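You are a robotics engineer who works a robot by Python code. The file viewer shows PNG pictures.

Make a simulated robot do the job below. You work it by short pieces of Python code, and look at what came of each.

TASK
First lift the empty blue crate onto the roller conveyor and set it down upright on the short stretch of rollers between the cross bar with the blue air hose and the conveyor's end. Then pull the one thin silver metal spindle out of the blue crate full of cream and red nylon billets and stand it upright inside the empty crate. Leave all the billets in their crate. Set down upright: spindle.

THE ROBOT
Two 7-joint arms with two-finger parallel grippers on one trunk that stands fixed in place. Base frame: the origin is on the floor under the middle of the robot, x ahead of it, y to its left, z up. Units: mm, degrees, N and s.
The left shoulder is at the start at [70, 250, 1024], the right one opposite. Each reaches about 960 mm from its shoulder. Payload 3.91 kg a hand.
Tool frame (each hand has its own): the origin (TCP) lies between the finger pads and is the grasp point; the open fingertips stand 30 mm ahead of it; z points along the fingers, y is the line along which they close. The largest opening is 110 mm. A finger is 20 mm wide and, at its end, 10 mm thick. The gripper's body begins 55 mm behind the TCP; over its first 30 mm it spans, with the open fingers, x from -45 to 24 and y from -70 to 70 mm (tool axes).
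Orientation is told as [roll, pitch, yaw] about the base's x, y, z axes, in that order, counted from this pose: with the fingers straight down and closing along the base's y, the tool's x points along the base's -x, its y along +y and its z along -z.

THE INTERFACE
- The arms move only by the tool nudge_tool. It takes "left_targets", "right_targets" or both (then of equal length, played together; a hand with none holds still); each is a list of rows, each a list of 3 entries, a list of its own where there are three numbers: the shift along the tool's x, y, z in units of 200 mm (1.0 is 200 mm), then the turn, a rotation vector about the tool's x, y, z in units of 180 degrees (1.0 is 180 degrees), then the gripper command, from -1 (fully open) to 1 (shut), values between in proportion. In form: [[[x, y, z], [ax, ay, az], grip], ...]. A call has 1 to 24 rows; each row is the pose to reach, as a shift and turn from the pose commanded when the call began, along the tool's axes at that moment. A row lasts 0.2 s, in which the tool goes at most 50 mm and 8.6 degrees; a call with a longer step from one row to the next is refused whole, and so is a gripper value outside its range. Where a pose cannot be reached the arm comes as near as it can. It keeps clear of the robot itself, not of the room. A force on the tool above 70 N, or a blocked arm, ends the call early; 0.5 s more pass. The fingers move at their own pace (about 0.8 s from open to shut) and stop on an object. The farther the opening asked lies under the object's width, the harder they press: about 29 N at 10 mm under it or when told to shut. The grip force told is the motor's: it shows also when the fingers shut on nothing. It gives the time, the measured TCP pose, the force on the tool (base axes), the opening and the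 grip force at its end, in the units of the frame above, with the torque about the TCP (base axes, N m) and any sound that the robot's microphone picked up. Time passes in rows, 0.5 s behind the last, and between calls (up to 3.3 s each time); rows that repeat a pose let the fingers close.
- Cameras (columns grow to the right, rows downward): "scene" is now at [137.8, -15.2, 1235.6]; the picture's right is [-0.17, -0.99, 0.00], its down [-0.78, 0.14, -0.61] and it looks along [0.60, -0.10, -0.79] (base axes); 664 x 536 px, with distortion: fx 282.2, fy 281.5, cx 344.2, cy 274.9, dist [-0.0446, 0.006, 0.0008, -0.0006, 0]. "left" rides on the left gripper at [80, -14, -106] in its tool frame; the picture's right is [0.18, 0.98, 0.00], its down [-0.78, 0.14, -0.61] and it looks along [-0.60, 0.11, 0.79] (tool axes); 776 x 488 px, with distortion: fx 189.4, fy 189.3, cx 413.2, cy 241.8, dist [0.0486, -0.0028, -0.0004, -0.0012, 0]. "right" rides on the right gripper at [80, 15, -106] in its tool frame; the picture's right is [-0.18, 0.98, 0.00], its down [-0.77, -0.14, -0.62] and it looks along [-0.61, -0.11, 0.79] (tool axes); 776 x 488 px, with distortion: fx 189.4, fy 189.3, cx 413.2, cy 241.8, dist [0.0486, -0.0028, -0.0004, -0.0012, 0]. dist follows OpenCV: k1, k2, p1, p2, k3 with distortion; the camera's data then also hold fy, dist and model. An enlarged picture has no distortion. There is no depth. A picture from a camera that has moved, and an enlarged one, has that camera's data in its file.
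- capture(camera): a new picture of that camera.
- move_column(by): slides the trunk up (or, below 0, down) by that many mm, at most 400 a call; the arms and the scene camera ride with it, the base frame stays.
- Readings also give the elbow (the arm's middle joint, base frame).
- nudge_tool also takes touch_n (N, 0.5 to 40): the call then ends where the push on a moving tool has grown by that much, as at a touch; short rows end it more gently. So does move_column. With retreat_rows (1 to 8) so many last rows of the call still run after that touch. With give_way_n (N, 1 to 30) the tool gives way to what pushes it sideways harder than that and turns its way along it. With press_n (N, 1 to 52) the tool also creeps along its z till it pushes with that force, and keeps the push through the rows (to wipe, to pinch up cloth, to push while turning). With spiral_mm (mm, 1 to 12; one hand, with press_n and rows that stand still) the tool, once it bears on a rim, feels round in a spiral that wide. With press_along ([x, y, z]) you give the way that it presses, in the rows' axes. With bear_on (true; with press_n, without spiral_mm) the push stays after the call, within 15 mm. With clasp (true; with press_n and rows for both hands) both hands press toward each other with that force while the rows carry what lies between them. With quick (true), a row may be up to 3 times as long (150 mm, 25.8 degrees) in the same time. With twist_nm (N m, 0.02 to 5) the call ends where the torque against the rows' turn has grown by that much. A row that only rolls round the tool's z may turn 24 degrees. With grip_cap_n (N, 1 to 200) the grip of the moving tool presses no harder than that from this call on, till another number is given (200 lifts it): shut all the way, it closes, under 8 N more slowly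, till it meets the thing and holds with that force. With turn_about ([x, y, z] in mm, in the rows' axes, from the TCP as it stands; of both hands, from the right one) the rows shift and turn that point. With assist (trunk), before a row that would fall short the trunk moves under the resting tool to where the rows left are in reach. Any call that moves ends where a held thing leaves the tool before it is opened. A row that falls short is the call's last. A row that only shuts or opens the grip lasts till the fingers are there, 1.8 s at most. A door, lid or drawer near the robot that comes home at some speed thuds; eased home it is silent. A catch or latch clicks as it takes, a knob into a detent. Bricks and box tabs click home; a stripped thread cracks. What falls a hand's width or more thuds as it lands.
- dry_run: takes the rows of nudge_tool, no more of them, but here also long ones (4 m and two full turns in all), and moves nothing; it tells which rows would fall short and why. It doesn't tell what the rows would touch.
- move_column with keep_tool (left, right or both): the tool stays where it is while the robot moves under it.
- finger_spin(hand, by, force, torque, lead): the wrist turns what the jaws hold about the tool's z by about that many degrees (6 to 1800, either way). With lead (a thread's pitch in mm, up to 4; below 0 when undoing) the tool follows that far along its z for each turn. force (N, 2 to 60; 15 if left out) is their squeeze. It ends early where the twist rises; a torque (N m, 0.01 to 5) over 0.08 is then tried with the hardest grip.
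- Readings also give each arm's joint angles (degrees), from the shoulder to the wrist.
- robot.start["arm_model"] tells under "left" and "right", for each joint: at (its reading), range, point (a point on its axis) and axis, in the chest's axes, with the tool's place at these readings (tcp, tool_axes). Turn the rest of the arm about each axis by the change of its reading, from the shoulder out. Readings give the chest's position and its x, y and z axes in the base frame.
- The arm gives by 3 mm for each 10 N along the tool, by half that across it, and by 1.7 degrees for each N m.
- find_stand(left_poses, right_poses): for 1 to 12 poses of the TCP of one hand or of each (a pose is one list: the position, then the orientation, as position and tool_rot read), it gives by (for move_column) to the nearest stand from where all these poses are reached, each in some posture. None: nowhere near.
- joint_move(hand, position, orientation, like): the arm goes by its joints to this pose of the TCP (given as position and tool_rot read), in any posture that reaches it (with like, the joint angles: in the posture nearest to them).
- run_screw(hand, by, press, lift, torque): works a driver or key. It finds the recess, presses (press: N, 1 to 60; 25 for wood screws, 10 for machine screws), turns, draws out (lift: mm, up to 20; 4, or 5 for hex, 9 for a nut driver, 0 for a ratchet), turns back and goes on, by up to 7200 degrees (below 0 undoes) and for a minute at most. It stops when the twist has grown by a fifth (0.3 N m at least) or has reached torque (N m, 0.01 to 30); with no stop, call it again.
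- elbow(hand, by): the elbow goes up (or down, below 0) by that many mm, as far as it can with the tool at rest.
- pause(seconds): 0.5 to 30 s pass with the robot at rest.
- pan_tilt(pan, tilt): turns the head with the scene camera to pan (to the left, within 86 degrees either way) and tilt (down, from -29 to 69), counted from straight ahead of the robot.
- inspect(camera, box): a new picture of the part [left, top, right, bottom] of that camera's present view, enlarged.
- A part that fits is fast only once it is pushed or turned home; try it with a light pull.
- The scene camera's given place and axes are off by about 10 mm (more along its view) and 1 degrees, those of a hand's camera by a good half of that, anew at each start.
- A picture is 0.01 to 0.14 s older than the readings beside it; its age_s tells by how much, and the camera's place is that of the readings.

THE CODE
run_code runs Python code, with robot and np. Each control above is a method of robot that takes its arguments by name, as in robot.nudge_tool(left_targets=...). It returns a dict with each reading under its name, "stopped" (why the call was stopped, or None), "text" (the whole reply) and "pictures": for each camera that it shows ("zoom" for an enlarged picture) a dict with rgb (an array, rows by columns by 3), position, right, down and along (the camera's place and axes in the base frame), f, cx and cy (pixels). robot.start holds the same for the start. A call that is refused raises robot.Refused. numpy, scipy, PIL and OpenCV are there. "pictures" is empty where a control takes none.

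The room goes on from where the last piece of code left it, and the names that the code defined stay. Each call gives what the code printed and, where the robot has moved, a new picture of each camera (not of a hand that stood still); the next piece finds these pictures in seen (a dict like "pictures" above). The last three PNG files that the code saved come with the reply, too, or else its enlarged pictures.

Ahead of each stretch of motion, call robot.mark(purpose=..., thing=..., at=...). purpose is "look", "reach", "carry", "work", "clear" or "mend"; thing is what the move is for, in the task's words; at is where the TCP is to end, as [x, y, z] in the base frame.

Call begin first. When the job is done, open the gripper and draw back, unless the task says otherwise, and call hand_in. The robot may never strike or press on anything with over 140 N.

Request:
begin()

```text
The code runs in /workdir/runs/start0.
clock: 0.0
left_position: [616.1, 199.4, 1064.3]
left_tool_rot: [0.1, 0.0, -0.1]
left_contact_force: [0.0, 1.3, -0.2]
left_ft_torque: [-0.01, -0.02, 0.0]
left_gripper_width: 110.0
left_gripper_force: 0.2
left_joint angles: [100.9, 34.4, -71.1, 86.0, -82.1, 115.3, -125.1]
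left_elbow: [403.8, 460.8, 1095.6]
right_position: [566.4, -400.0, 993.9]
right_tool_rot: [0.0, 0.1, 0.1]
right_contact_force: [0.4, -0.5, 0.1]
right_ft_torque: [0.0, 0.0, 0.0]
right_gripper_width: 110.1
right_gripper_force: 0.0
right_joint angles: [88.3, 60.1, -63.1, 97.4, -87.5, 115.2, -142.3]
right_elbow: [286.8, -588.2, 1028.7]
trunk travel left (down, up): [-459.0, 481.0]
chest position: [3.9, -0.1, 1024.0]
chest axes: [[1.0, 0.0004, -0.0041], [-0.0004, 1.0, 0.0007], [0.0041, -0.0007, 1.0]]
head pan, tilt: [-9.9, 52.3]
at 0 s; pictures: scene, right, left
```

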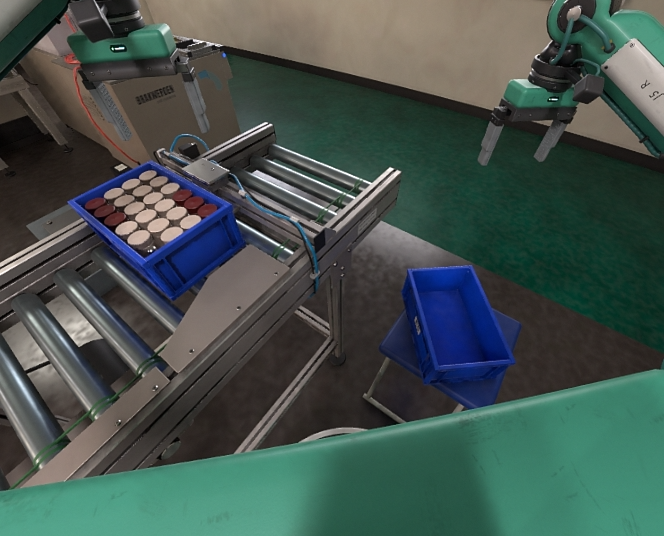

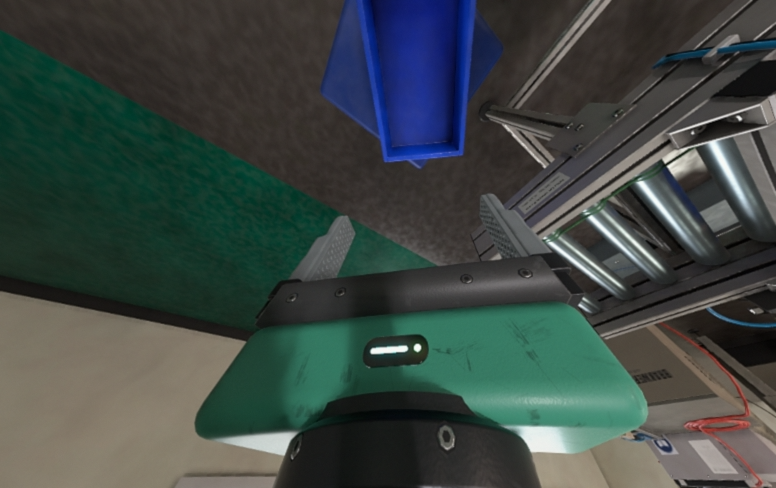

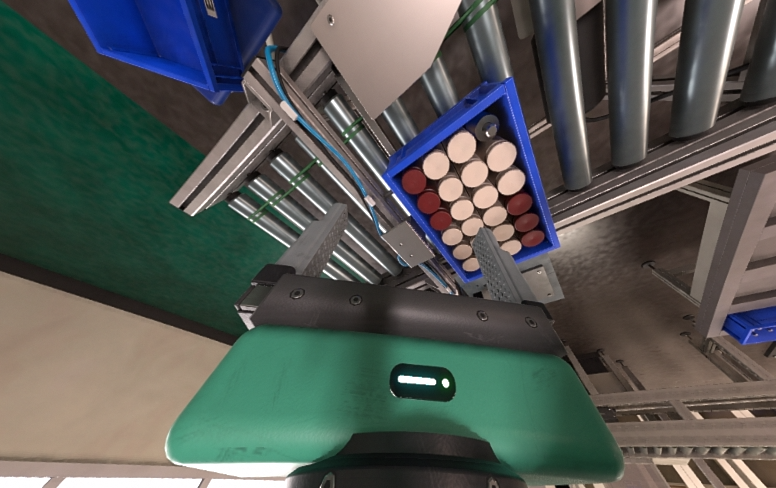

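```python
s=robot.start
print(s.keys())
for k,v in s.items():
    if k not in('pictures','text'): print(k,v)
for c,p in s['pictures'].items():
    print(c,{k:(v if k!='rgb' else v.shape) for k,v in p.items()})
from PIL import Image
z1=robot.inspect(camera='scene',box=[50,110,290,310])
z2=robot.inspect(camera='scene',box=[180,100,420,300])
z3=robot.inspect(camera='scene',box=[350,240,550,420])
for z in (z1,z2,z3):
    print({k:(v if k!='rgb' else v.shape) for k,v in z['pictures']['zoom'].items()})
```

```text
dict_keys(['stopped', 'text', 'clock', 'left_position', 'left_tool_rot', 'left_contact_force', 'left_ft_torque', 'left_gripper_width', 'left_gripper_force', 'left_joint angles', 'left_elbow', 'right_position', 'right_tool_rot', 'right_contact_force', 'right_ft_torque', 'right_gripper_width', 'right_gripper_force', 'right_joint angles', 'right_elbow', 'trunk travel left (down, up)', 'chest position', 'chest axes', 'head pan, tilt', 'pictures', 'arm_model'])
stopped None
clock 0.0
left_position [616.1, 199.4, 1064.3]
left_tool_rot [0.1, 0.0, -0.1]
left_contact_force [0.0, 1.3, -0.2]
left_ft_torque [-0.01, -0.02, 0.0]
left_gripper_width 110.0
left_gripper_force 0.2
left_joint angles [100.9, 34.4, -71.1, 86.0, -82.1, 115.3, -125.1]
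left_elbow [403.8, 460.8, 1095.6]
right_position [566.4, -400.0, 993.9]
right_tool_rot [0.0, 0.1, 0.1]
right_contact_force [0.4, -0.5, 0.1]
right_ft_torque [0.0, 0.0, 0.0]
right_gripper_width 110.1
right_gripper_force 0.0
right_joint angles [88.3, 60.1, -63.1, 97.4, -87.5, 115.2, -142.3]
right_elbow [286.8, -588.2, 1028.7]
trunk travel left (down, up) [-459.0, 481.0]
chest position [3.9, -0.1, 1024.0]
chest axes [[1.0, 0.0004, -0.0041], [-0.0004, 1.0, 0.0007], [0.0041, -0.0007, 1.0]]
head pan, tilt [-9.9, 52.3]
arm_model {'left': {'at': [100.86, 34.38, -71.07, 85.98, -82.13, 115.25, -125.12], 'range': [[-66.0, 170.0], [-23.0, 147.0], [-147.0, 147.0], [2.0, 144.0], [-164.0, 164.0], [-115.0, 115.0], [-172.0, 172.0]], 'point': [[65.8, 175.1, 0.5], [65.8, 250.7, 0.4], [163.0, 318.5, 19.4], [399.0, 461.0, 72.2], [475.8, 385.9, 125.9], [605.9, 200.0, 234.6], [606.3, 199.9, 179.6]], 'axis': [[0.0, -1.0, 0.0007], [-0.1924, 0.0007, 0.9813], [-0.8099, -0.5647, -0.1584], [0.3618, -0.2684, -0.8928], [-0.5172, 0.7389, -0.4318], [0.8179, 0.5754, 0.005], [-0.0074, 0.0018, 1.0]], 'slides': [False, False, False, False, False, False, False], 'tcp': [607.3, 199.6, 44.6], 'tool_axes': [[-1.0, -0.0001, -0.0074], [-0.0001, 1.0, -0.0018], [0.0074, -0.0018, -1.0]]}, 'right': {'at': [88.32, 60.05, -63.06, 97.42, -87.53, 115.23, -142.34], 'range': [[-66.0, 170.0], [-23.0, 147.0], [-147.0, 147.0], [2.0, 144.0], [-164.0, 164.0], [-115.0, 115.0], [-172.0, 172.0]], 'point': [[65.8, -173.7, 0.7], [65.8, -249.3, 0.8], [125.7, -353.3, -0.7], [281.1, -587.0, 4.6], [377.4, -537.5, 56.5], [556.7, -398.2, 164.9], [557.1, -398.3, 109.9]], 'axis': [[0.0, -1.0, 0.0007], [-0.0253, -0.0007, -0.9997], [0.499, -0.8665, -0.012], [-0.3698, -0.2255, 0.9013], [0.7127, 0.5535, 0.4309], [-0.6115, 0.7913, -0.005], [0.0071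, -0.0008, -1.0]], 'slides': [False, False, False, False, False, False, False], 'tcp': [558.1, -398.4, -25.1], 'tool_axes': [[-1.0, -0.0006, -0.0071], [-0.0006, 1.0, -0.0008], [0.0071, -0.0008, -1.0]]}}
scene {'position': array([ 137.8,  -15.2, 1235.6]), 'right': array([-0.1707, -0.9853,  0.    ]), 'down': array([-0.7825,  0.1356, -0.6078]), 'along': array([ 0.5988, -0.1037, -0.7941]), 'f': 282.2, 'cx': 344.2, 'cy': 274.9, 'fy': 281.5, 'dist': array([-0.0446,  0.006 ,  0.0008, -0.0006,  0.    ]), 'model': 'radial', 'age_s': 0.05, 'rgb': (536, 664, 3)}
right {'position': array([ 487.9, -385.4, 1098.2]), 'right': array([0.1776, 0.9841, 0.0012]), 'down': array([ 0.776 , -0.1409,  0.6148]), 'along': array([ 0.6051, -0.1082, -0.7888]), 'f': 189.4, 'cx': 413.2, 'cy': 241.8, 'fy': 189.3, 'dist': array([ 0.0486, -0.0028, -0.0004, -0.0012,  0.    ]), 'model': 'radial', 'age_s': 0.048, 'rgb': (488, 776, 3)}
left {'position': array([ 536.3,  183.8, 1170.1]), 'right': array([-0.1789,  0.9839,  0.0014]), 'down': array([0.7759, 0.1402, 0.6151]), 'along': array([ 0.605 ,  0.1111, -0.7884]), 'f': 189.4, 'cx': 413.2, 'cy': 241.8, 'fy': 189.3, 'dist': array([ 0.0486, -0.0028, -0.0004, -0.0012,  0.    ]), 'model': 'radial', 'age_s': 0.032, 'rgb': (488, 776, 3)}
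{'position': array([ 137.8,  -15.2, 1235.6]), 'right': array([-0.1707, -0.9853,  0.    ]), 'down': array([-0.7825,  0.1356, -0.6078]), 'along': array([ 0.5988, -0.1037, -0.7941]), 'f': 714.2, 'cx': 794.5, 'cy': 443.9, 'age_s': 0.05, 'rgb': (536, 664, 3)}
{'position': array([ 137.8,  -15.2, 1235.6]), 'right': array([-0.1707, -0.9853,  0.    ]), 'down': array([-0.7825,  0.1356, -0.6078]), 'along': array([ 0.5988, -0.1037, -0.7941]), 'f': 732.9, 'cx': 451.1, 'cy': 470.3, 'age_s': 0.05, 'rgb': (536, 664, 3)}
{'position': array([ 137.8,  -15.2, 1235.6]), 'right': array([-0.1707, -0.9853,  0.    ]), 'down': array([-0.7825,  0.1356, -0.6078]), 'along': array([ 0.5988, -0.1037, -0.7941]), 'f': 812.2, 'cx': 17.0, 'cy': 103.6, 'age_s': 0.05, 'rgb': (536, 664, 3)}
at 0 s; pictures: 002_zoom.png, 003_zoom.png, 004_zoom.png
```

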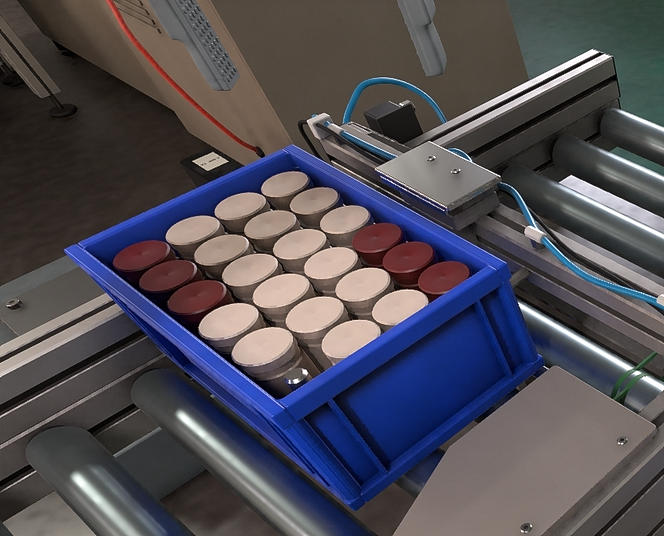

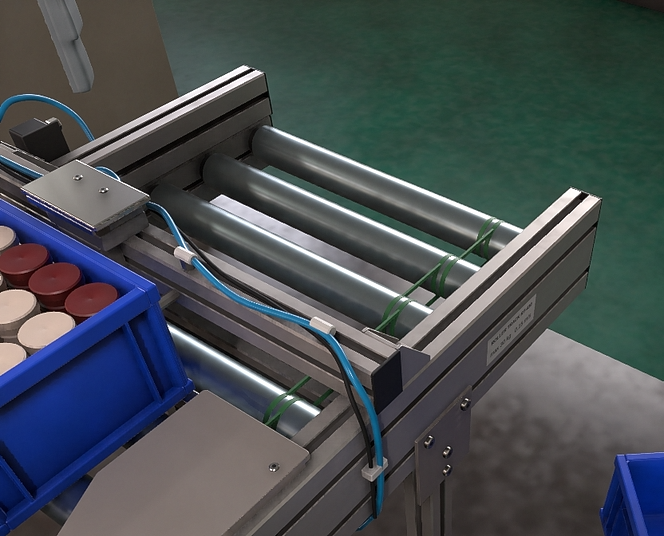

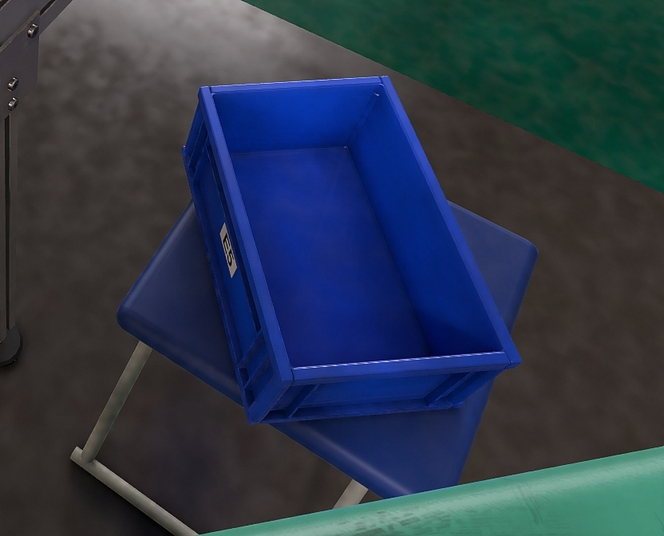

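```python
import cv2
Z={'s_full':z1['pictures']['zoom'],'s_end':z2['pictures']['zoom'],'s_empty':z3['pictures']['zoom']}
S0=dict(s['pictures'])
def ray(p,u,v):
    fy=p.get('fy',p['f'])
    if 'dist' in p:
        K=np.array([[p['f'],0,p['cx']],[0,fy,p['cy']],[0,0,1]])
        xy=cv2.undistortPointsIter(np.array([[[u,v]]],float),K,np.array(p['dist']),None,None,(3,100,1e-10))[0,0]
    else: xy=((u-p['cx'])/p['f'],(v-p['cy'])/fy)
    d=xy[0]*np.array(p['right'])+xy[1]*np.array(p['down'])+np.array(p['along'])
    return np.array(p['position'],float),d/np.linalg.norm(d)
def proj(p,X):
    X=np.atleast_2d(X)-np.array(p['position'])
    c=np.c_[X@np.array(p['right']),X@np.array(p['down']),X@np.array(p['along'])]
    K=np.array([[p['f'],0,p['cx']],[0,p.get('fy',p['f']),p['cy']],[0,0,1]])
    return cv2.projectPoints(c,np.zeros(3),np.zeros(3),K,np.array(p.get('dist',np.zeros(5)),float))[0][:,0]
def tri(*obs):
    A=np.zeros((3,3));b=np.zeros(3);R=[ray(*o) for o in obs]
    for o,d in R:
        M=np.eye(3)-np.outer(d,d);A+=M;b+=M@o
    X=np.linalg.solve(A,b)
    return X.round(1),[round(float(np.linalg.norm(np.cross(X-o,d))),1) for o,d in R]
def onz(p,u,v,z):
    o,d=ray(p,u,v);return (o+d*(z-o[2])/d[2]).round(1)
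def zoom(name,cam,box):
    Z[name]=robot.inspect(camera=cam,box=box)['pictures']['zoom'];return Z[name]
zoom('l_full','left',[370,60,580,300])
zoom('l_end','left',[160,60,470,320])
zoom('r_empty','right',[300,0,540,180])
```

```text
at 0 s; pictures: 005_zoom.png, 006_zoom.png, 007_zoom.png
```

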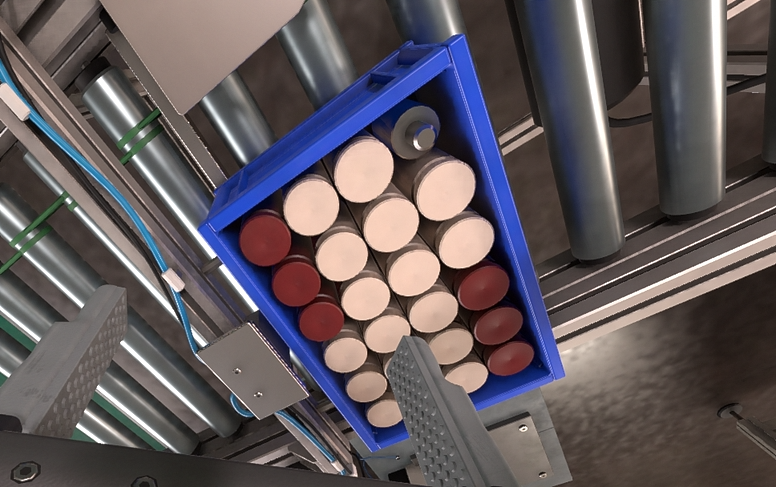

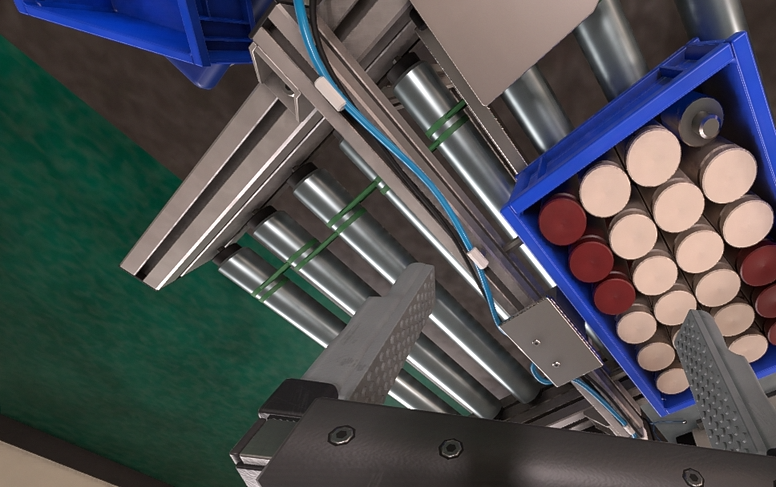

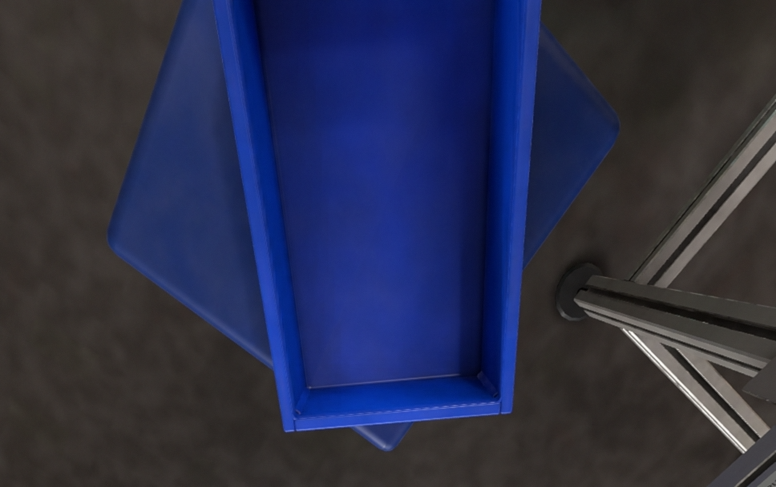

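```python
zoom('l_sp','left',[450,85,530,165])
zoom('l_empty','left',[60,0,300,120])
zoom('r_end','right',[460,80,776,350])
```

```text
at 0 s; pictures: 008_zoom.png, 009_zoom.png, 010_zoom.png
```

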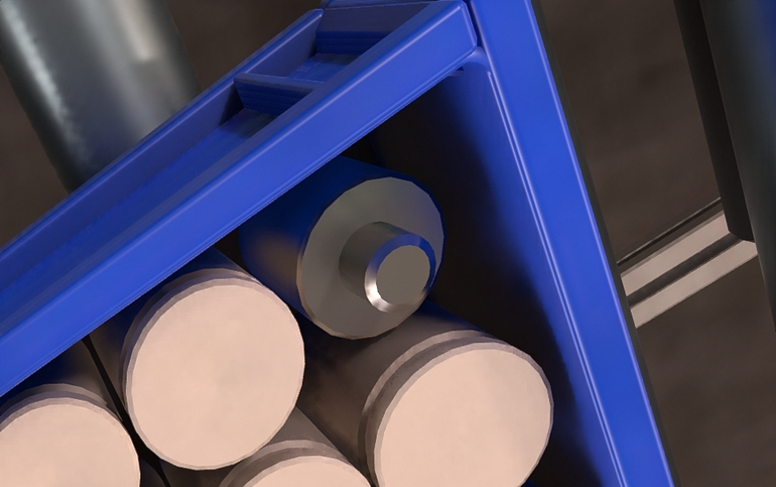

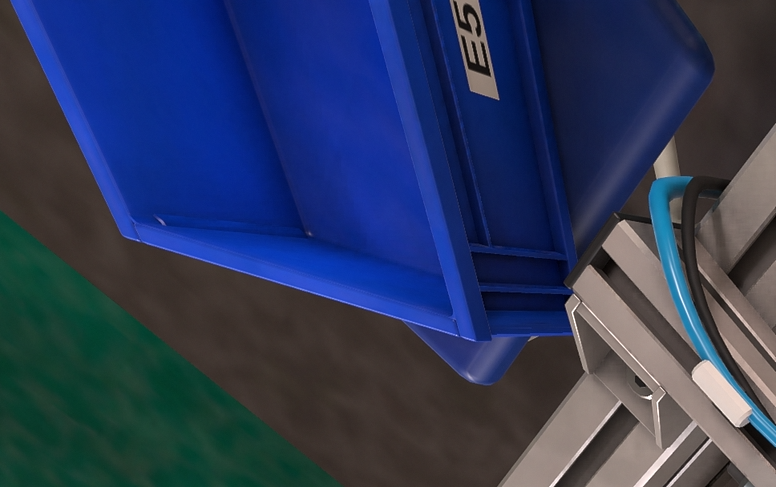

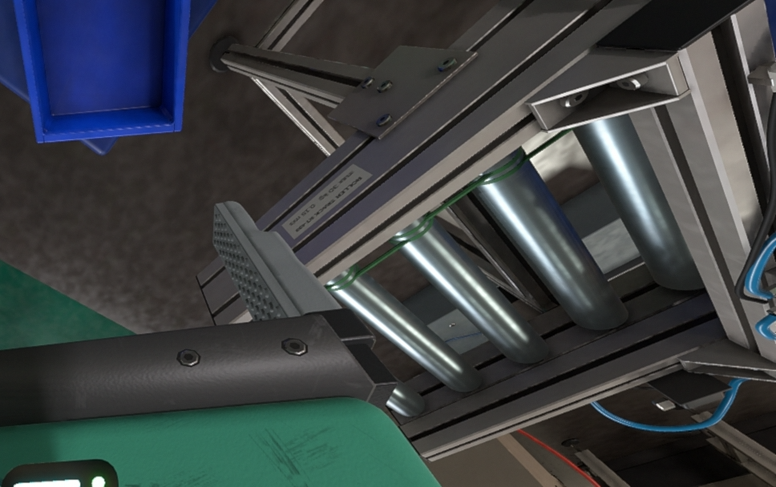

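```python
print('empty FL',tri((Z['s_empty'],200,87),(Z['r_empty'],512,413),(Z['l_empty'],476,341)))
print('empty FR',tri((Z['s_empty'],388,76),(Z['r_empty'],284,432),(Z['l_empty'],122,236)))
print('empty FL sr',tri((Z['s_empty'],200,87),(Z['r_empty'],512,413)), tri((Z['l_empty'],476,341),(Z['r_empty'],512,413)))
print('floor FR',tri((Z['s_empty'],346,147),(Z['r_empty'],309,387),(Z['l_empty'],309,235)))
print('spindle top',tri((Z['s_full'],295,375),(Z['l_sp'],404,274)))
print('full near',tri((Z['s_full'],277,421),(Z['l_full'],463,34)))
print('full right',tri((Z['s_full'],508,264),(Z['l_full'],199,229)))
print('full left',tri((Z['s_full'],65,250),(Z['l_full'],564,378)))
print('full far',tri((Z['s_full'],292,145),(Z['l_full'],373,451)))
print('plate screw1',tri((Z['s_full'],456,172),(Z['l_full'],238,371)))
print('plate screw2',tri((Z['s_full'],431,159),(Z['l_full'],257,394)))
print('billet',tri((Z['s_full'],263,346),(Z['l_full'],446,190)),tri((Z['s_full'],351,339),(Z['l_full'],364,170)),tri((Z['s_full'],443,277),(Z['l_full'],265,239)))
print('rail end outer',tri((Z['s_end'],602,198),(Z['l_end'],121,265)))
print('rail end inner',tri((Z['s_end'],572,187),(Z['l_end'],157,290)))
```

```text
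empty FL (array([ 634.9, -286.2,  565.8]), [10.8, 6.4, 5.5])
empty FR (array([ 617.2, -493.1,  559.3]), [9.1, 5.3, 4.3])
empty FL sr (array([ 627.4, -287.4,  580.9]), [6.9, 6.9]) (array([ 636.9, -280. ,  565.6]), [0.6, 0.6])
floor FR (array([ 605.1, -476.6,  446.2]), [10.9, 6.1, 5.5])
spindle top (array([563.9, 301.1, 840.7]), [7.9, 7.9])
full near (array([507.1, 294. , 853. ]), [8.6, 8.6])
full right (array([658.8, 146.5, 845.5]), [6.6, 6.6])
full left (array([732.5, 515.6, 861. ]), [9.3, 9.3])
full far (array([898., 381., 843.]), [8.2, 8.2])
plate screw1 (array([792.6, 199.1, 855.6]), [5.6, 5.6])
plate screw2 (array([818.3, 224. , 856.9]), [4.8, 4.8])
billet (array([593.1, 327.7, 847.7]), [8.0, 8.0]) (array([591.9, 263.6, 844. ]), [7.4, 7.4]) (array([658.4, 201.6, 840.9]), [6.2, 6.2])
rail end outer (array([ 832.9, -304.4,  769.2]), [3.9, 3.9])
rail end inner (array([ 864.1, -279.3,  767.4]), [2.9, 2.9])
at 0 s; pictures: none, as the robot has not moved
```

```python
zoom('s_e2','scene',[395,310,525,400])
zoom('s_rh','scene',[465,85,585,180])
zoom('s_lh','scene',[70,40,230,160])
```

```text
at 0 s; pictures: 011_zoom.png, 012_zoom.png, 013_zoom.png
```

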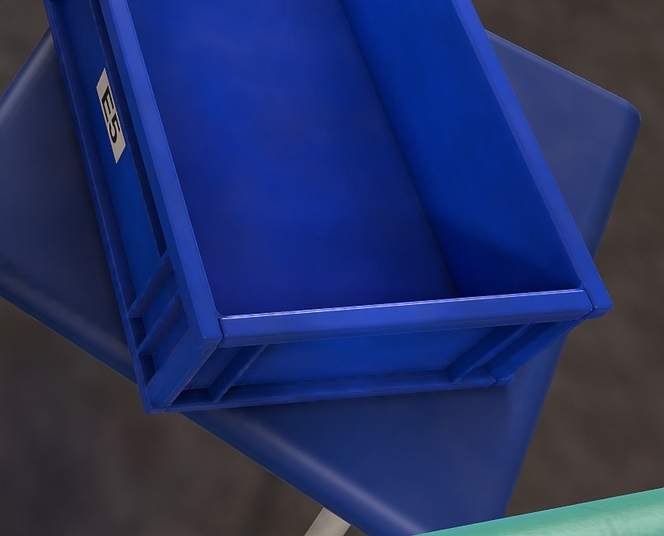

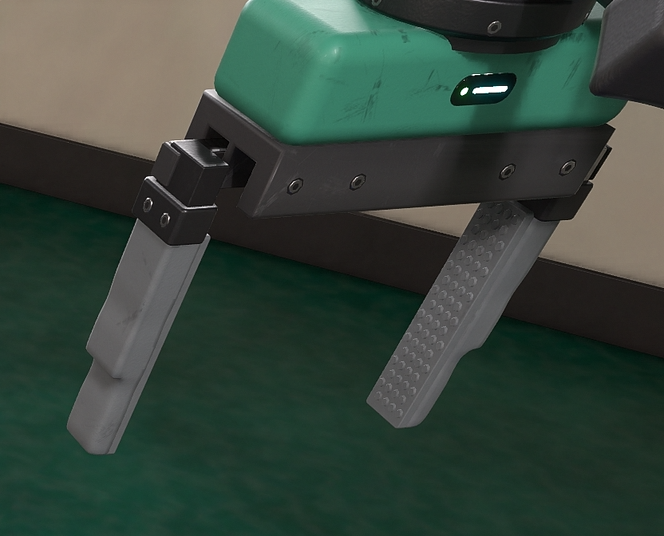

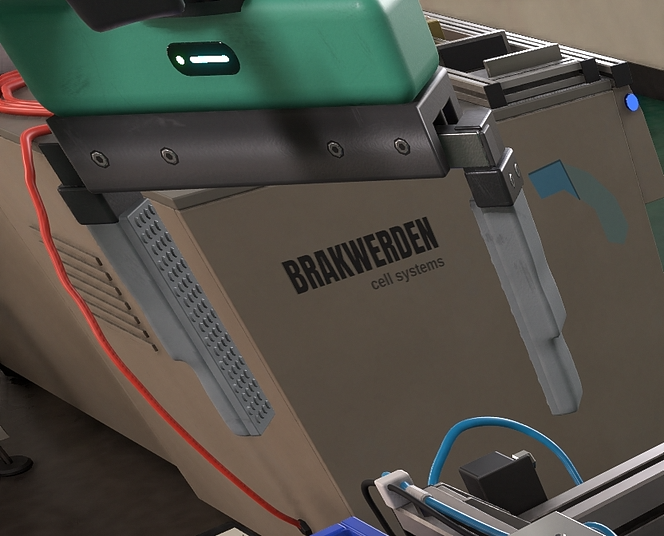

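```python
zoom('l_f','left',[290,170,540,310])
zoom('r_f','right',[290,160,560,300])
zoom('s_end2','scene',[290,150,420,290])
```

```text
at 0 s; pictures: 014_zoom.png, 015_zoom.png, 016_zoom.png
```

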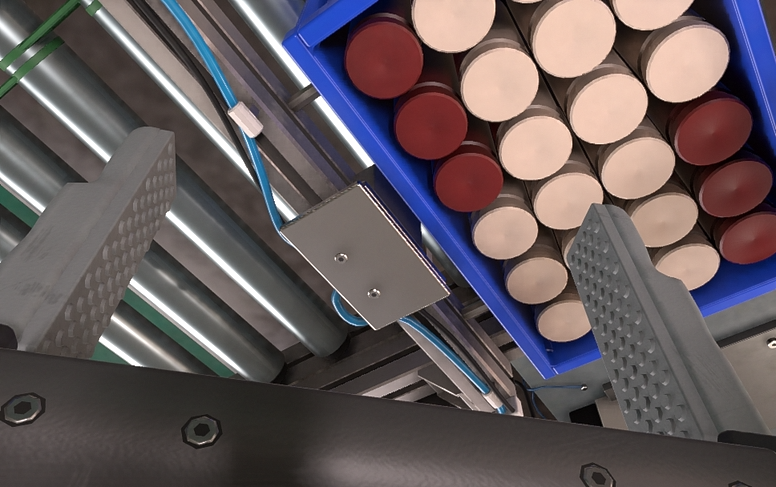

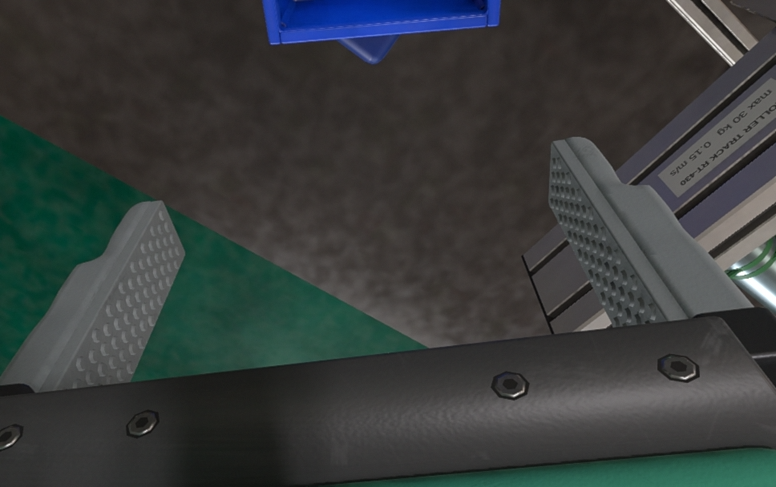

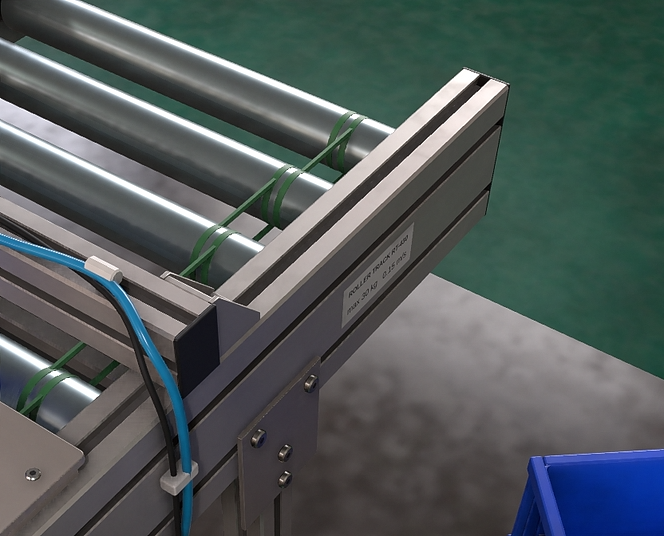

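```python
from scipy.spatial.transform import Rotation as Rot
from scipy.optimize import least_squares
R0=np.diag([-1.,1,-1])
def rpy2R(r): return Rot.from_euler('xyz',r,degrees=True).as_matrix()@R0
def R2rpy(R): return Rot.from_matrix(R@R0.T).as_euler('xyz',degrees=True)
def pose(r,h): return np.array(r[h+'_position'],float),rpy2R(r[h+'_tool_rot'])
CAL={'s':np.zeros(6),'l':np.zeros(6),'r':np.zeros(6)}
def corr(p,c):
    M=np.c_[p['right'],p['down'],p['along']]
    M2=M@Rot.from_rotvec(np.radians(c[3:])).as_matrix()
    q=dict(p);q['position']=np.array(p['position'])+M@c[:3];q['right'],q['down'],q['along']=M2.T
    return q
def C(n): return corr(Z[n],CAL[n[0]])
W={ # world points
'eFL':[('s_empty',200,87),('r_empty',512,413),('l_empty',476,341),('s_end2',530,457),('r_f',499,25)],
'eFR':[('s_empty',388,76),('r_empty',284,432),('l_empty',122,236),('r_f',269,44)],
'efloor':[('s_empty',346,147),('r_empty',309,387),('l_empty',309,235)],
'sp':[('s_full',295,375),('l_sp',404,274)],
'fR':[('s_full',508,264),('l_full',199,229)],
'fL':[('s_full',65,250),('l_full',564,378)],
'fF':[('s_full',292,145),('l_full',373,451)],
'sc1':[('s_full',456,172),('l_full',238,371),('l_f',341,258)],
'sc2':[('s_full',431,159),('l_full',257,394),('l_f',374,293)],
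'b1':[('s_full',263,346),('l_full',446,190)],
'b2':[('s_full',351,339),('l_full',364,170)],
'b3':[('s_full',443,277),('l_full',265,239)],
'b4':[('s_full',141,256),('l_full',511,358)],
'b5':[('s_full',168,276),('l_full',499,326)],
'b6':[('s_full',197,297),('l_full',484,288)],
'b7':[('s_full',377,238),('l_full',321,321)],
'b8':[('s_full',409,257),('l_full',296,284)],
'railO':[('s_end2',509,85),('l_end',121,265)],
'railI':[('s_end2',465,68),('l_end',157,290)],
}
TP={'l0':pose(s,'left'),'r0':pose(s,'right')}
T=[('s_rh','r0','so+',295,185),('s_rh','r0','si+',357,182),('s_rh','r0','si-',507,171),('s_rh','r0','so-',568,167),
('s_lh','l0','so+',99,158),('s_lh','l0','si+',169,156),('s_lh','l0','si-',336,149),('s_lh','l0','so-',402,146),
('l_f','l0','so-',22,409),('l_f','l0','si-',201,431),('l_f','l0','si+',597,477),
('r_f','r0','so-',8,437),('r_f','r0','si-',142,424),('r_f','r0','si+',510,385),('r_f','r0','so+',678,367),
('r_f','r0','f+-',162,201),('r_f','r0','f--',185,254),('r_f','r0','f++',553,141),('r_f','r0','f-+',550,203),
('l_f','l0','f+-',174,132),('l_f','l0','f--',176,187),('l_f','l0','f++',592,204),('l_f','l0','f-+',566,260),
('s_rh','r0','f+-',396,428),('s_rh','r0','f--',366,402),('s_rh','r0','f++',115,453),
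('s_lh','l0','f++',259,434),('s_lh','l0','f-+',274,413),('s_lh','l0','f+-',553,414)]
SAMEZ=[['eFL','eFR'],['fR','fL','fF'],['b%d'%i for i in range(1,9)],['sc1','sc2'],['railO','railI']]
def bundle(verbose=True):
    names=list(W)
    x0=np.r_[np.zeros(18),[24,35,57,-64,9,30],np.concatenate([tri(*[(Z[a],u,v) for a,u,v in W[n]])[0] for n in names])]
    rays={}
    def ang(q,X,u,v):
        return (proj(q,X)[0]-[u,v])/max(1.5,q['f']/500)
    def res(x):
        cal={'s':x[:6],'l':x[6:12],'r':x[12:18]};t=x[18:24];P=dict(zip(names,x[24:].reshape(-1,3)))
        cc={}
        def cam(n):
            if n not in cc: cc[n]=corr(Z[n],cal[n[0]])
            return cc[n]
        r=[x[:6]/[7,7,12,.8,.8,.8],x[6:12]/[4,4,6,.5,.5,.5],x[12:18]/[4,4,6,.5,.5,.5],(t-[24,35,57,-64,9,30])/[2,20,20,20,1,.5]]
        for n in names:
            for a,u,v in W[n]: r.append(ang(cam(a),P[n],u,v))
        for a,h,k,u,v in T:
            sg=1 if k[2]=='+' else -1
            if k[0]=='s': q=[t[0],sg*(t[1] if k[1]=='i' else t[2]),t[3]]
            else: q=[t[4]*(1 if k[1]=='+' else -1),55*sg,t[5]]
            r.append(ang(cam(a),TP[h][0]+TP[h][1]@q,u,v)/(2 if a[0]=='s' else 1))
        for g in SAMEZ:
            zz=np.array([P[n][2] for n in g]);r.append((zz-zz.mean())/1.0)
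        return np.concatenate(r)
    o=least_squares(res,x0,loss='soft_l1')
    x=o.x
    CAL.update({'s':x[:6],'l':x[6:12],'r':x[12:18]})
    P=dict(zip(names,x[24:].reshape(-1,3)))
    sd=np.sqrt(np.diag(np.linalg.inv(o.jac.T@o.jac)))
    if verbose:
        print('rms',np.sqrt(np.mean(o.fun**2)),'max',np.abs(o.fun).max())
        for k in CAL: print(k,CAL[k].round(2))
        print(x[18:24].round(1))
        for i,n in enumerate(names): print(n,P[n].round(1),sd[24+3*i:27+3*i].round(1),tri(*[(C(a),u,v) for a,u,v in W[n]])[1])
    return P
np.set_printoptions(suppress=True,linewidth=160)
P=bundle()
```

```text
rms 0.5992190147992454 max 5.25387379384487
s [-11.84   2.07  -9.17   0.3    0.2   -0.47]
l [ 2.84 -5.65 -3.58  0.15 -0.79 -0.72]
r [ 0.26  2.79 -5.62  0.19 -0.3  -0.82]
[ 22.9  24.9  45.3 -62.3   9.5  30. ]
eFL [ 630.  -286.6  577.3] [2.4 1.1 2.6] [0.5, 0.5, 0.2, 0.2, 0.3]
eFR [ 612.3 -490.8  576.9] [2.5 1.7 2.8] [0.5, 0.2, 0.2, 0.5]
efloor [ 600.8 -476.2  463.8] [3.1 2.3 4. ] [0.6, 0.8, 1.1]
sp [553.3 299.6 851. ] [1.3 1.1 2.2] [0.1, 0.1]
fR [642.2 149.2 864.3] [1.9 1.2 2.5] [1.0, 1.0]
fL [720.6 514.1 864.1] [3.1 3.5 2.6] [0.1, 0.1]
fF [862.  369.6 864.3] [4.7 2.7 2.7] [0.3, 0.3]
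sc1 [761.7 197.8 880.8] [2.5 1.  2.5] [0.1, 0.8, 0.7]
sc2 [786.3 222.2 881. ] [2.9 1.1 2.5] [0.4, 1.0, 0.8]
b1 [581.8 325.8 857.2] [1.5 1.4 1.9] [0.0, 0.0]
b2 [579.8 262.4 857. ] [1.4 1.1 1.9] [0.1, 0.1]
b3 [642.6 202.2 857.4] [1.8 1.1 2. ] [0.2, 0.2]
b4 [712.7 457.1 857. ] [2.6 2.5 2. ] [0.2, 0.2]
b5 [681.5 425.9 857. ] [2.3 2.2 2. ] [0.1, 0.1]
b6 [649.3 393.4 857.1] [2.  1.9 2. ] [0.0, 0.0]
b7 [707.4 266.  857.1] [2.4 1.4 2. ] [0.2, 0.2]
b8 [675.9 234.8 857. ] [2.1 1.2 2. ] [0.1, 0.1]
railO [ 812.5 -285.4  793.9] [3.1 2.4 2.7] [1.0, 1.0]
railI [ 840.5 -259.5  794. ] [3.2 2.3 2.7] [0.4, 0.4]
at 0 s; pictures: none, as the robot has not moved
```

```python
for n,uv in {'NR':(612,307),'NL':(203,338),'NLi':(219,317),'NRi':(584,289)}.items(): print(n,onz(C('s_e2'),*uv,577))
print('near full',onz(C('l_full'),463,34,864),onz(C('s_full'),277,421,864))
print('far rail end',onz(C('s_end'),247,66,794),onz(C('s_end'),266,73,794))
print('rail line',onz(C('s_end2'),216,295,794),onz(C('s_end2'),465,68,794),onz(C('s_end2'),262,314,794))
# conveyor frame
U=np.array([1,-1,0])/2**.5;V=np.array([1,1,0])/2**.5
def uv(X): return np.round([np.dot(X,U),np.dot(X,V),X[2]],1)
def ortho(p,z,ur,vr,sc=1.5,name='o.png',A=None,B=None,step=50,gain=1.0):
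    A=U if A is None else A;B=V if B is None else B
    us=np.arange(ur[0],ur[1],1/sc);vs=np.arange(vr[1],vr[0],-1/sc)
    uu,vv=np.meshgrid(us,vs);X=uu[...,None]*A+vv[...,None]*B+[0,0,z]
    m=proj(p,X.reshape(-1,3)).reshape(*uu.shape,2).astype(np.float32)
    im=cv2.remap(p['rgb'],m[...,0],m[...,1],cv2.INTER_CUBIC)
    im=np.clip(255*(im/255.)**(1/gain),0,255).astype(np.uint8)
    ov=im.copy()
    for a in range(int(np.ceil(ur[0]/step)*step),ur[1],step):
        x=int((a-ur[0])*sc);cv2.line(ov,(x,0),(x,im.shape[0]),(255,255,0),1);cv2.putText(im,str(a),(x+2,12),0,.4,(255,255,0));cv2.putText(ov,str(a),(x+2,12),0,.4,(255,255,0))
    for a in range(int(np.ceil(vr[0]/step)*step),vr[1],step):
        y=int((vr[1]-a)*sc);cv2.line(ov,(0,y),(im.shape[1],y),(255,255,0),1);cv2.putText(im,str(a),(2,y-2),0,.4,(255,255,0));cv2.putText(ov,str(a),(2,y-2),0,.4,(255,255,0))
    Image.fromarray(cv2.addWeighted(im,.7,ov,.3,0)).save(name)
for n in P: print(n,uv(P[n]))
ortho(C('s_end'),725,(350,850),(330,930),name='o1.png')
ortho(C('l_end'),725,(350,850),(330,930),name='o2.png')
ortho(C('r_end'),725,(350,850),(330,930),name='o3.png')
```

```text
NR [ 302.5 -462.6  577. ]
NL [ 320.8 -259.9  577. ]
NLi [ 329.2 -271.3  577. ]
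NRi [ 313.  -453.9  577. ]
near full [498.4 293.3 864. ] [496.2 290.6 864. ]
far rail end [1193.3   92.8  794. ] [1168.9   68.   794. ]
rail line [621.5 -42.1 794. ] [ 841.2 -259.8  794. ] [600.5 -67.4 794. ]
eFL [648.1 242.8 577.3]
eFR [780.   85.9 576.9]
efloor [761.5  88.1 463.8]
sp [179.4 603.1 851. ]
fR [348.6 559.6 864.3]
fL [146.  873.1 864.1]
fF [348.2 870.9 864.3]
sc1 [398.8 678.5 880.8]
sc2 [398.9 713.1 881. ]
b1 [181.  641.8 857.2]
b2 [224.4 595.6 857. ]
b3 [311.4 597.3 857.4]
b4 [180.7 827.2 857. ]
b5 [180.7 783.1 857. ]
b6 [180.9 737.3 857.1]
b7 [312.1 688.3 857.1]
b8 [311.9 644.  857. ]
railO [776.3 372.7 793.9]
railI [777.9 410.9 794. ]
at 0 s; pictures: o1.png, o2.png, o3.png
```

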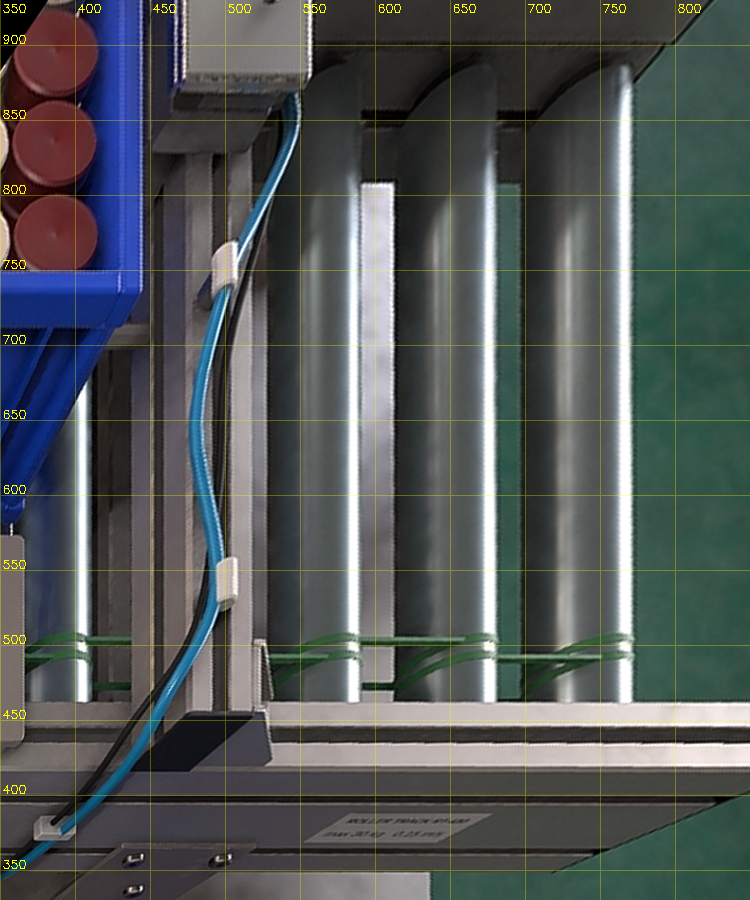

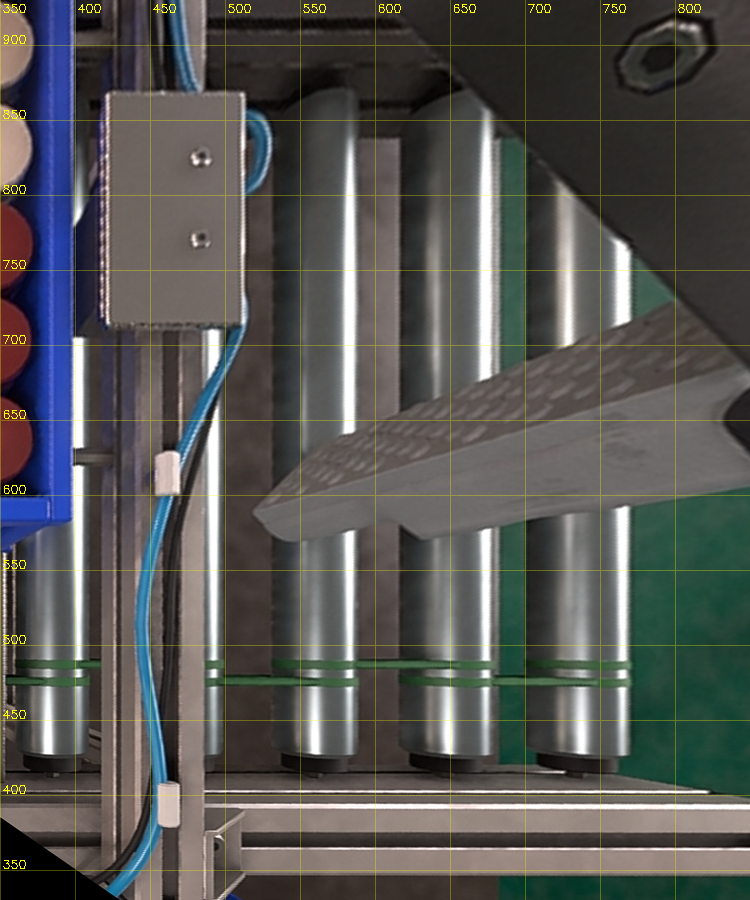

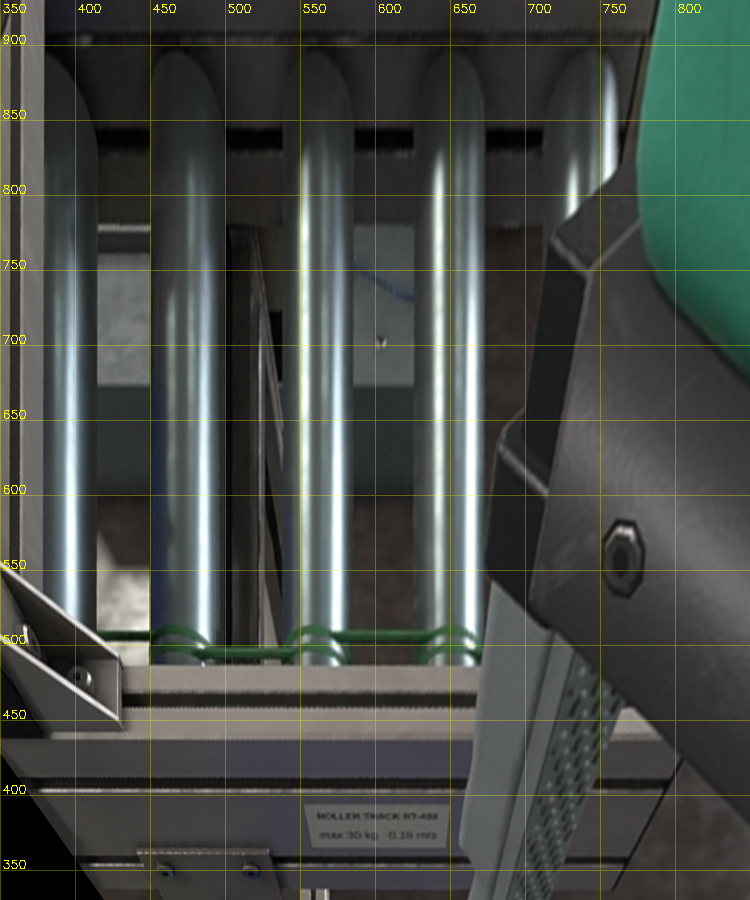

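```python
def plane(p,O,A,B,ar,br,sc,name,step=10,gain=1.5):
    us=np.arange(ar[0],ar[1],1/sc);vs=np.arange(br[1],br[0],-1/sc)
    uu,vv=np.meshgrid(us,vs);X=uu[...,None]*A+vv[...,None]*B+O
    m=proj(p,X.reshape(-1,3)).reshape(*uu.shape,2).astype(np.float32)
    im=cv2.remap(p['rgb'],m[...,0],m[...,1],cv2.INTER_CUBIC)
    im=np.clip(255*(im/255.)**(1/gain),0,255).astype(np.uint8)
    ov=im.copy()
    for a in range(int(np.ceil(ar[0]/step)*step),ar[1],step):
        x=int((a-ar[0])*sc);cv2.line(ov,(x,0),(x,im.shape[0]),(255,255,0),1)
        for q in(im,ov):cv2.putText(q,str(a),(x+2,12),0,.4,(255,255,0))
    for a in range(int(np.ceil(br[0]/step)*step),br[1],step):
        y=int((br[1]-a)*sc);cv2.line(ov,(0,y),(im.shape[1],y),(255,255,0),1)
        for q in(im,ov):cv2.putText(q,str(a),(2,y-2),0,.4,(255,255,0))
    Image.fromarray(cv2.addWeighted(im,.75,ov,.25,0)).save(name)
EZ=np.array([0,0,1.])
eFL,eFR,eNL,eNR=P['eFL'],P['eFR'],np.array([320.8,-259.9,577]),np.array([302.5,-462.6,577])
eA=(eFL-eNL+eFR-eNR);eA[2]=0;eA/=np.linalg.norm(eA);eB=np.cross(EZ,eA);eC=(eFL+eFR+eNL+eNR)/4
print(eC,np.degrees(np.arctan2(eA[1],eA[0])),np.linalg.norm(eFL-eNL),np.linalg.norm(eFL-eFR))
plane(C('l_empty'),eFL,-eA,EZ,(-20,200),(-140,20),4,'o1.png',20,2)
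p,R=TP['r0']
plane(C('s_rh'),p+R[:,0]*10,-R[:,1],-R[:,2],(-90,90),(-40,70),5,'o2.png',10)
p,R=TP['l0']
plane(C('l_f'),p+R[:,0]*10,-R[:,1],-R[:,2],(-90,90),(-40,70),5,'o3.png',10)
```

```text
[ 466.38643499 -374.96331974  577.05840024] -5.0645340119352635 310.3243137848549 204.92120008593378
at 0 s; pictures: o1.png, o2.png, o3.png
```

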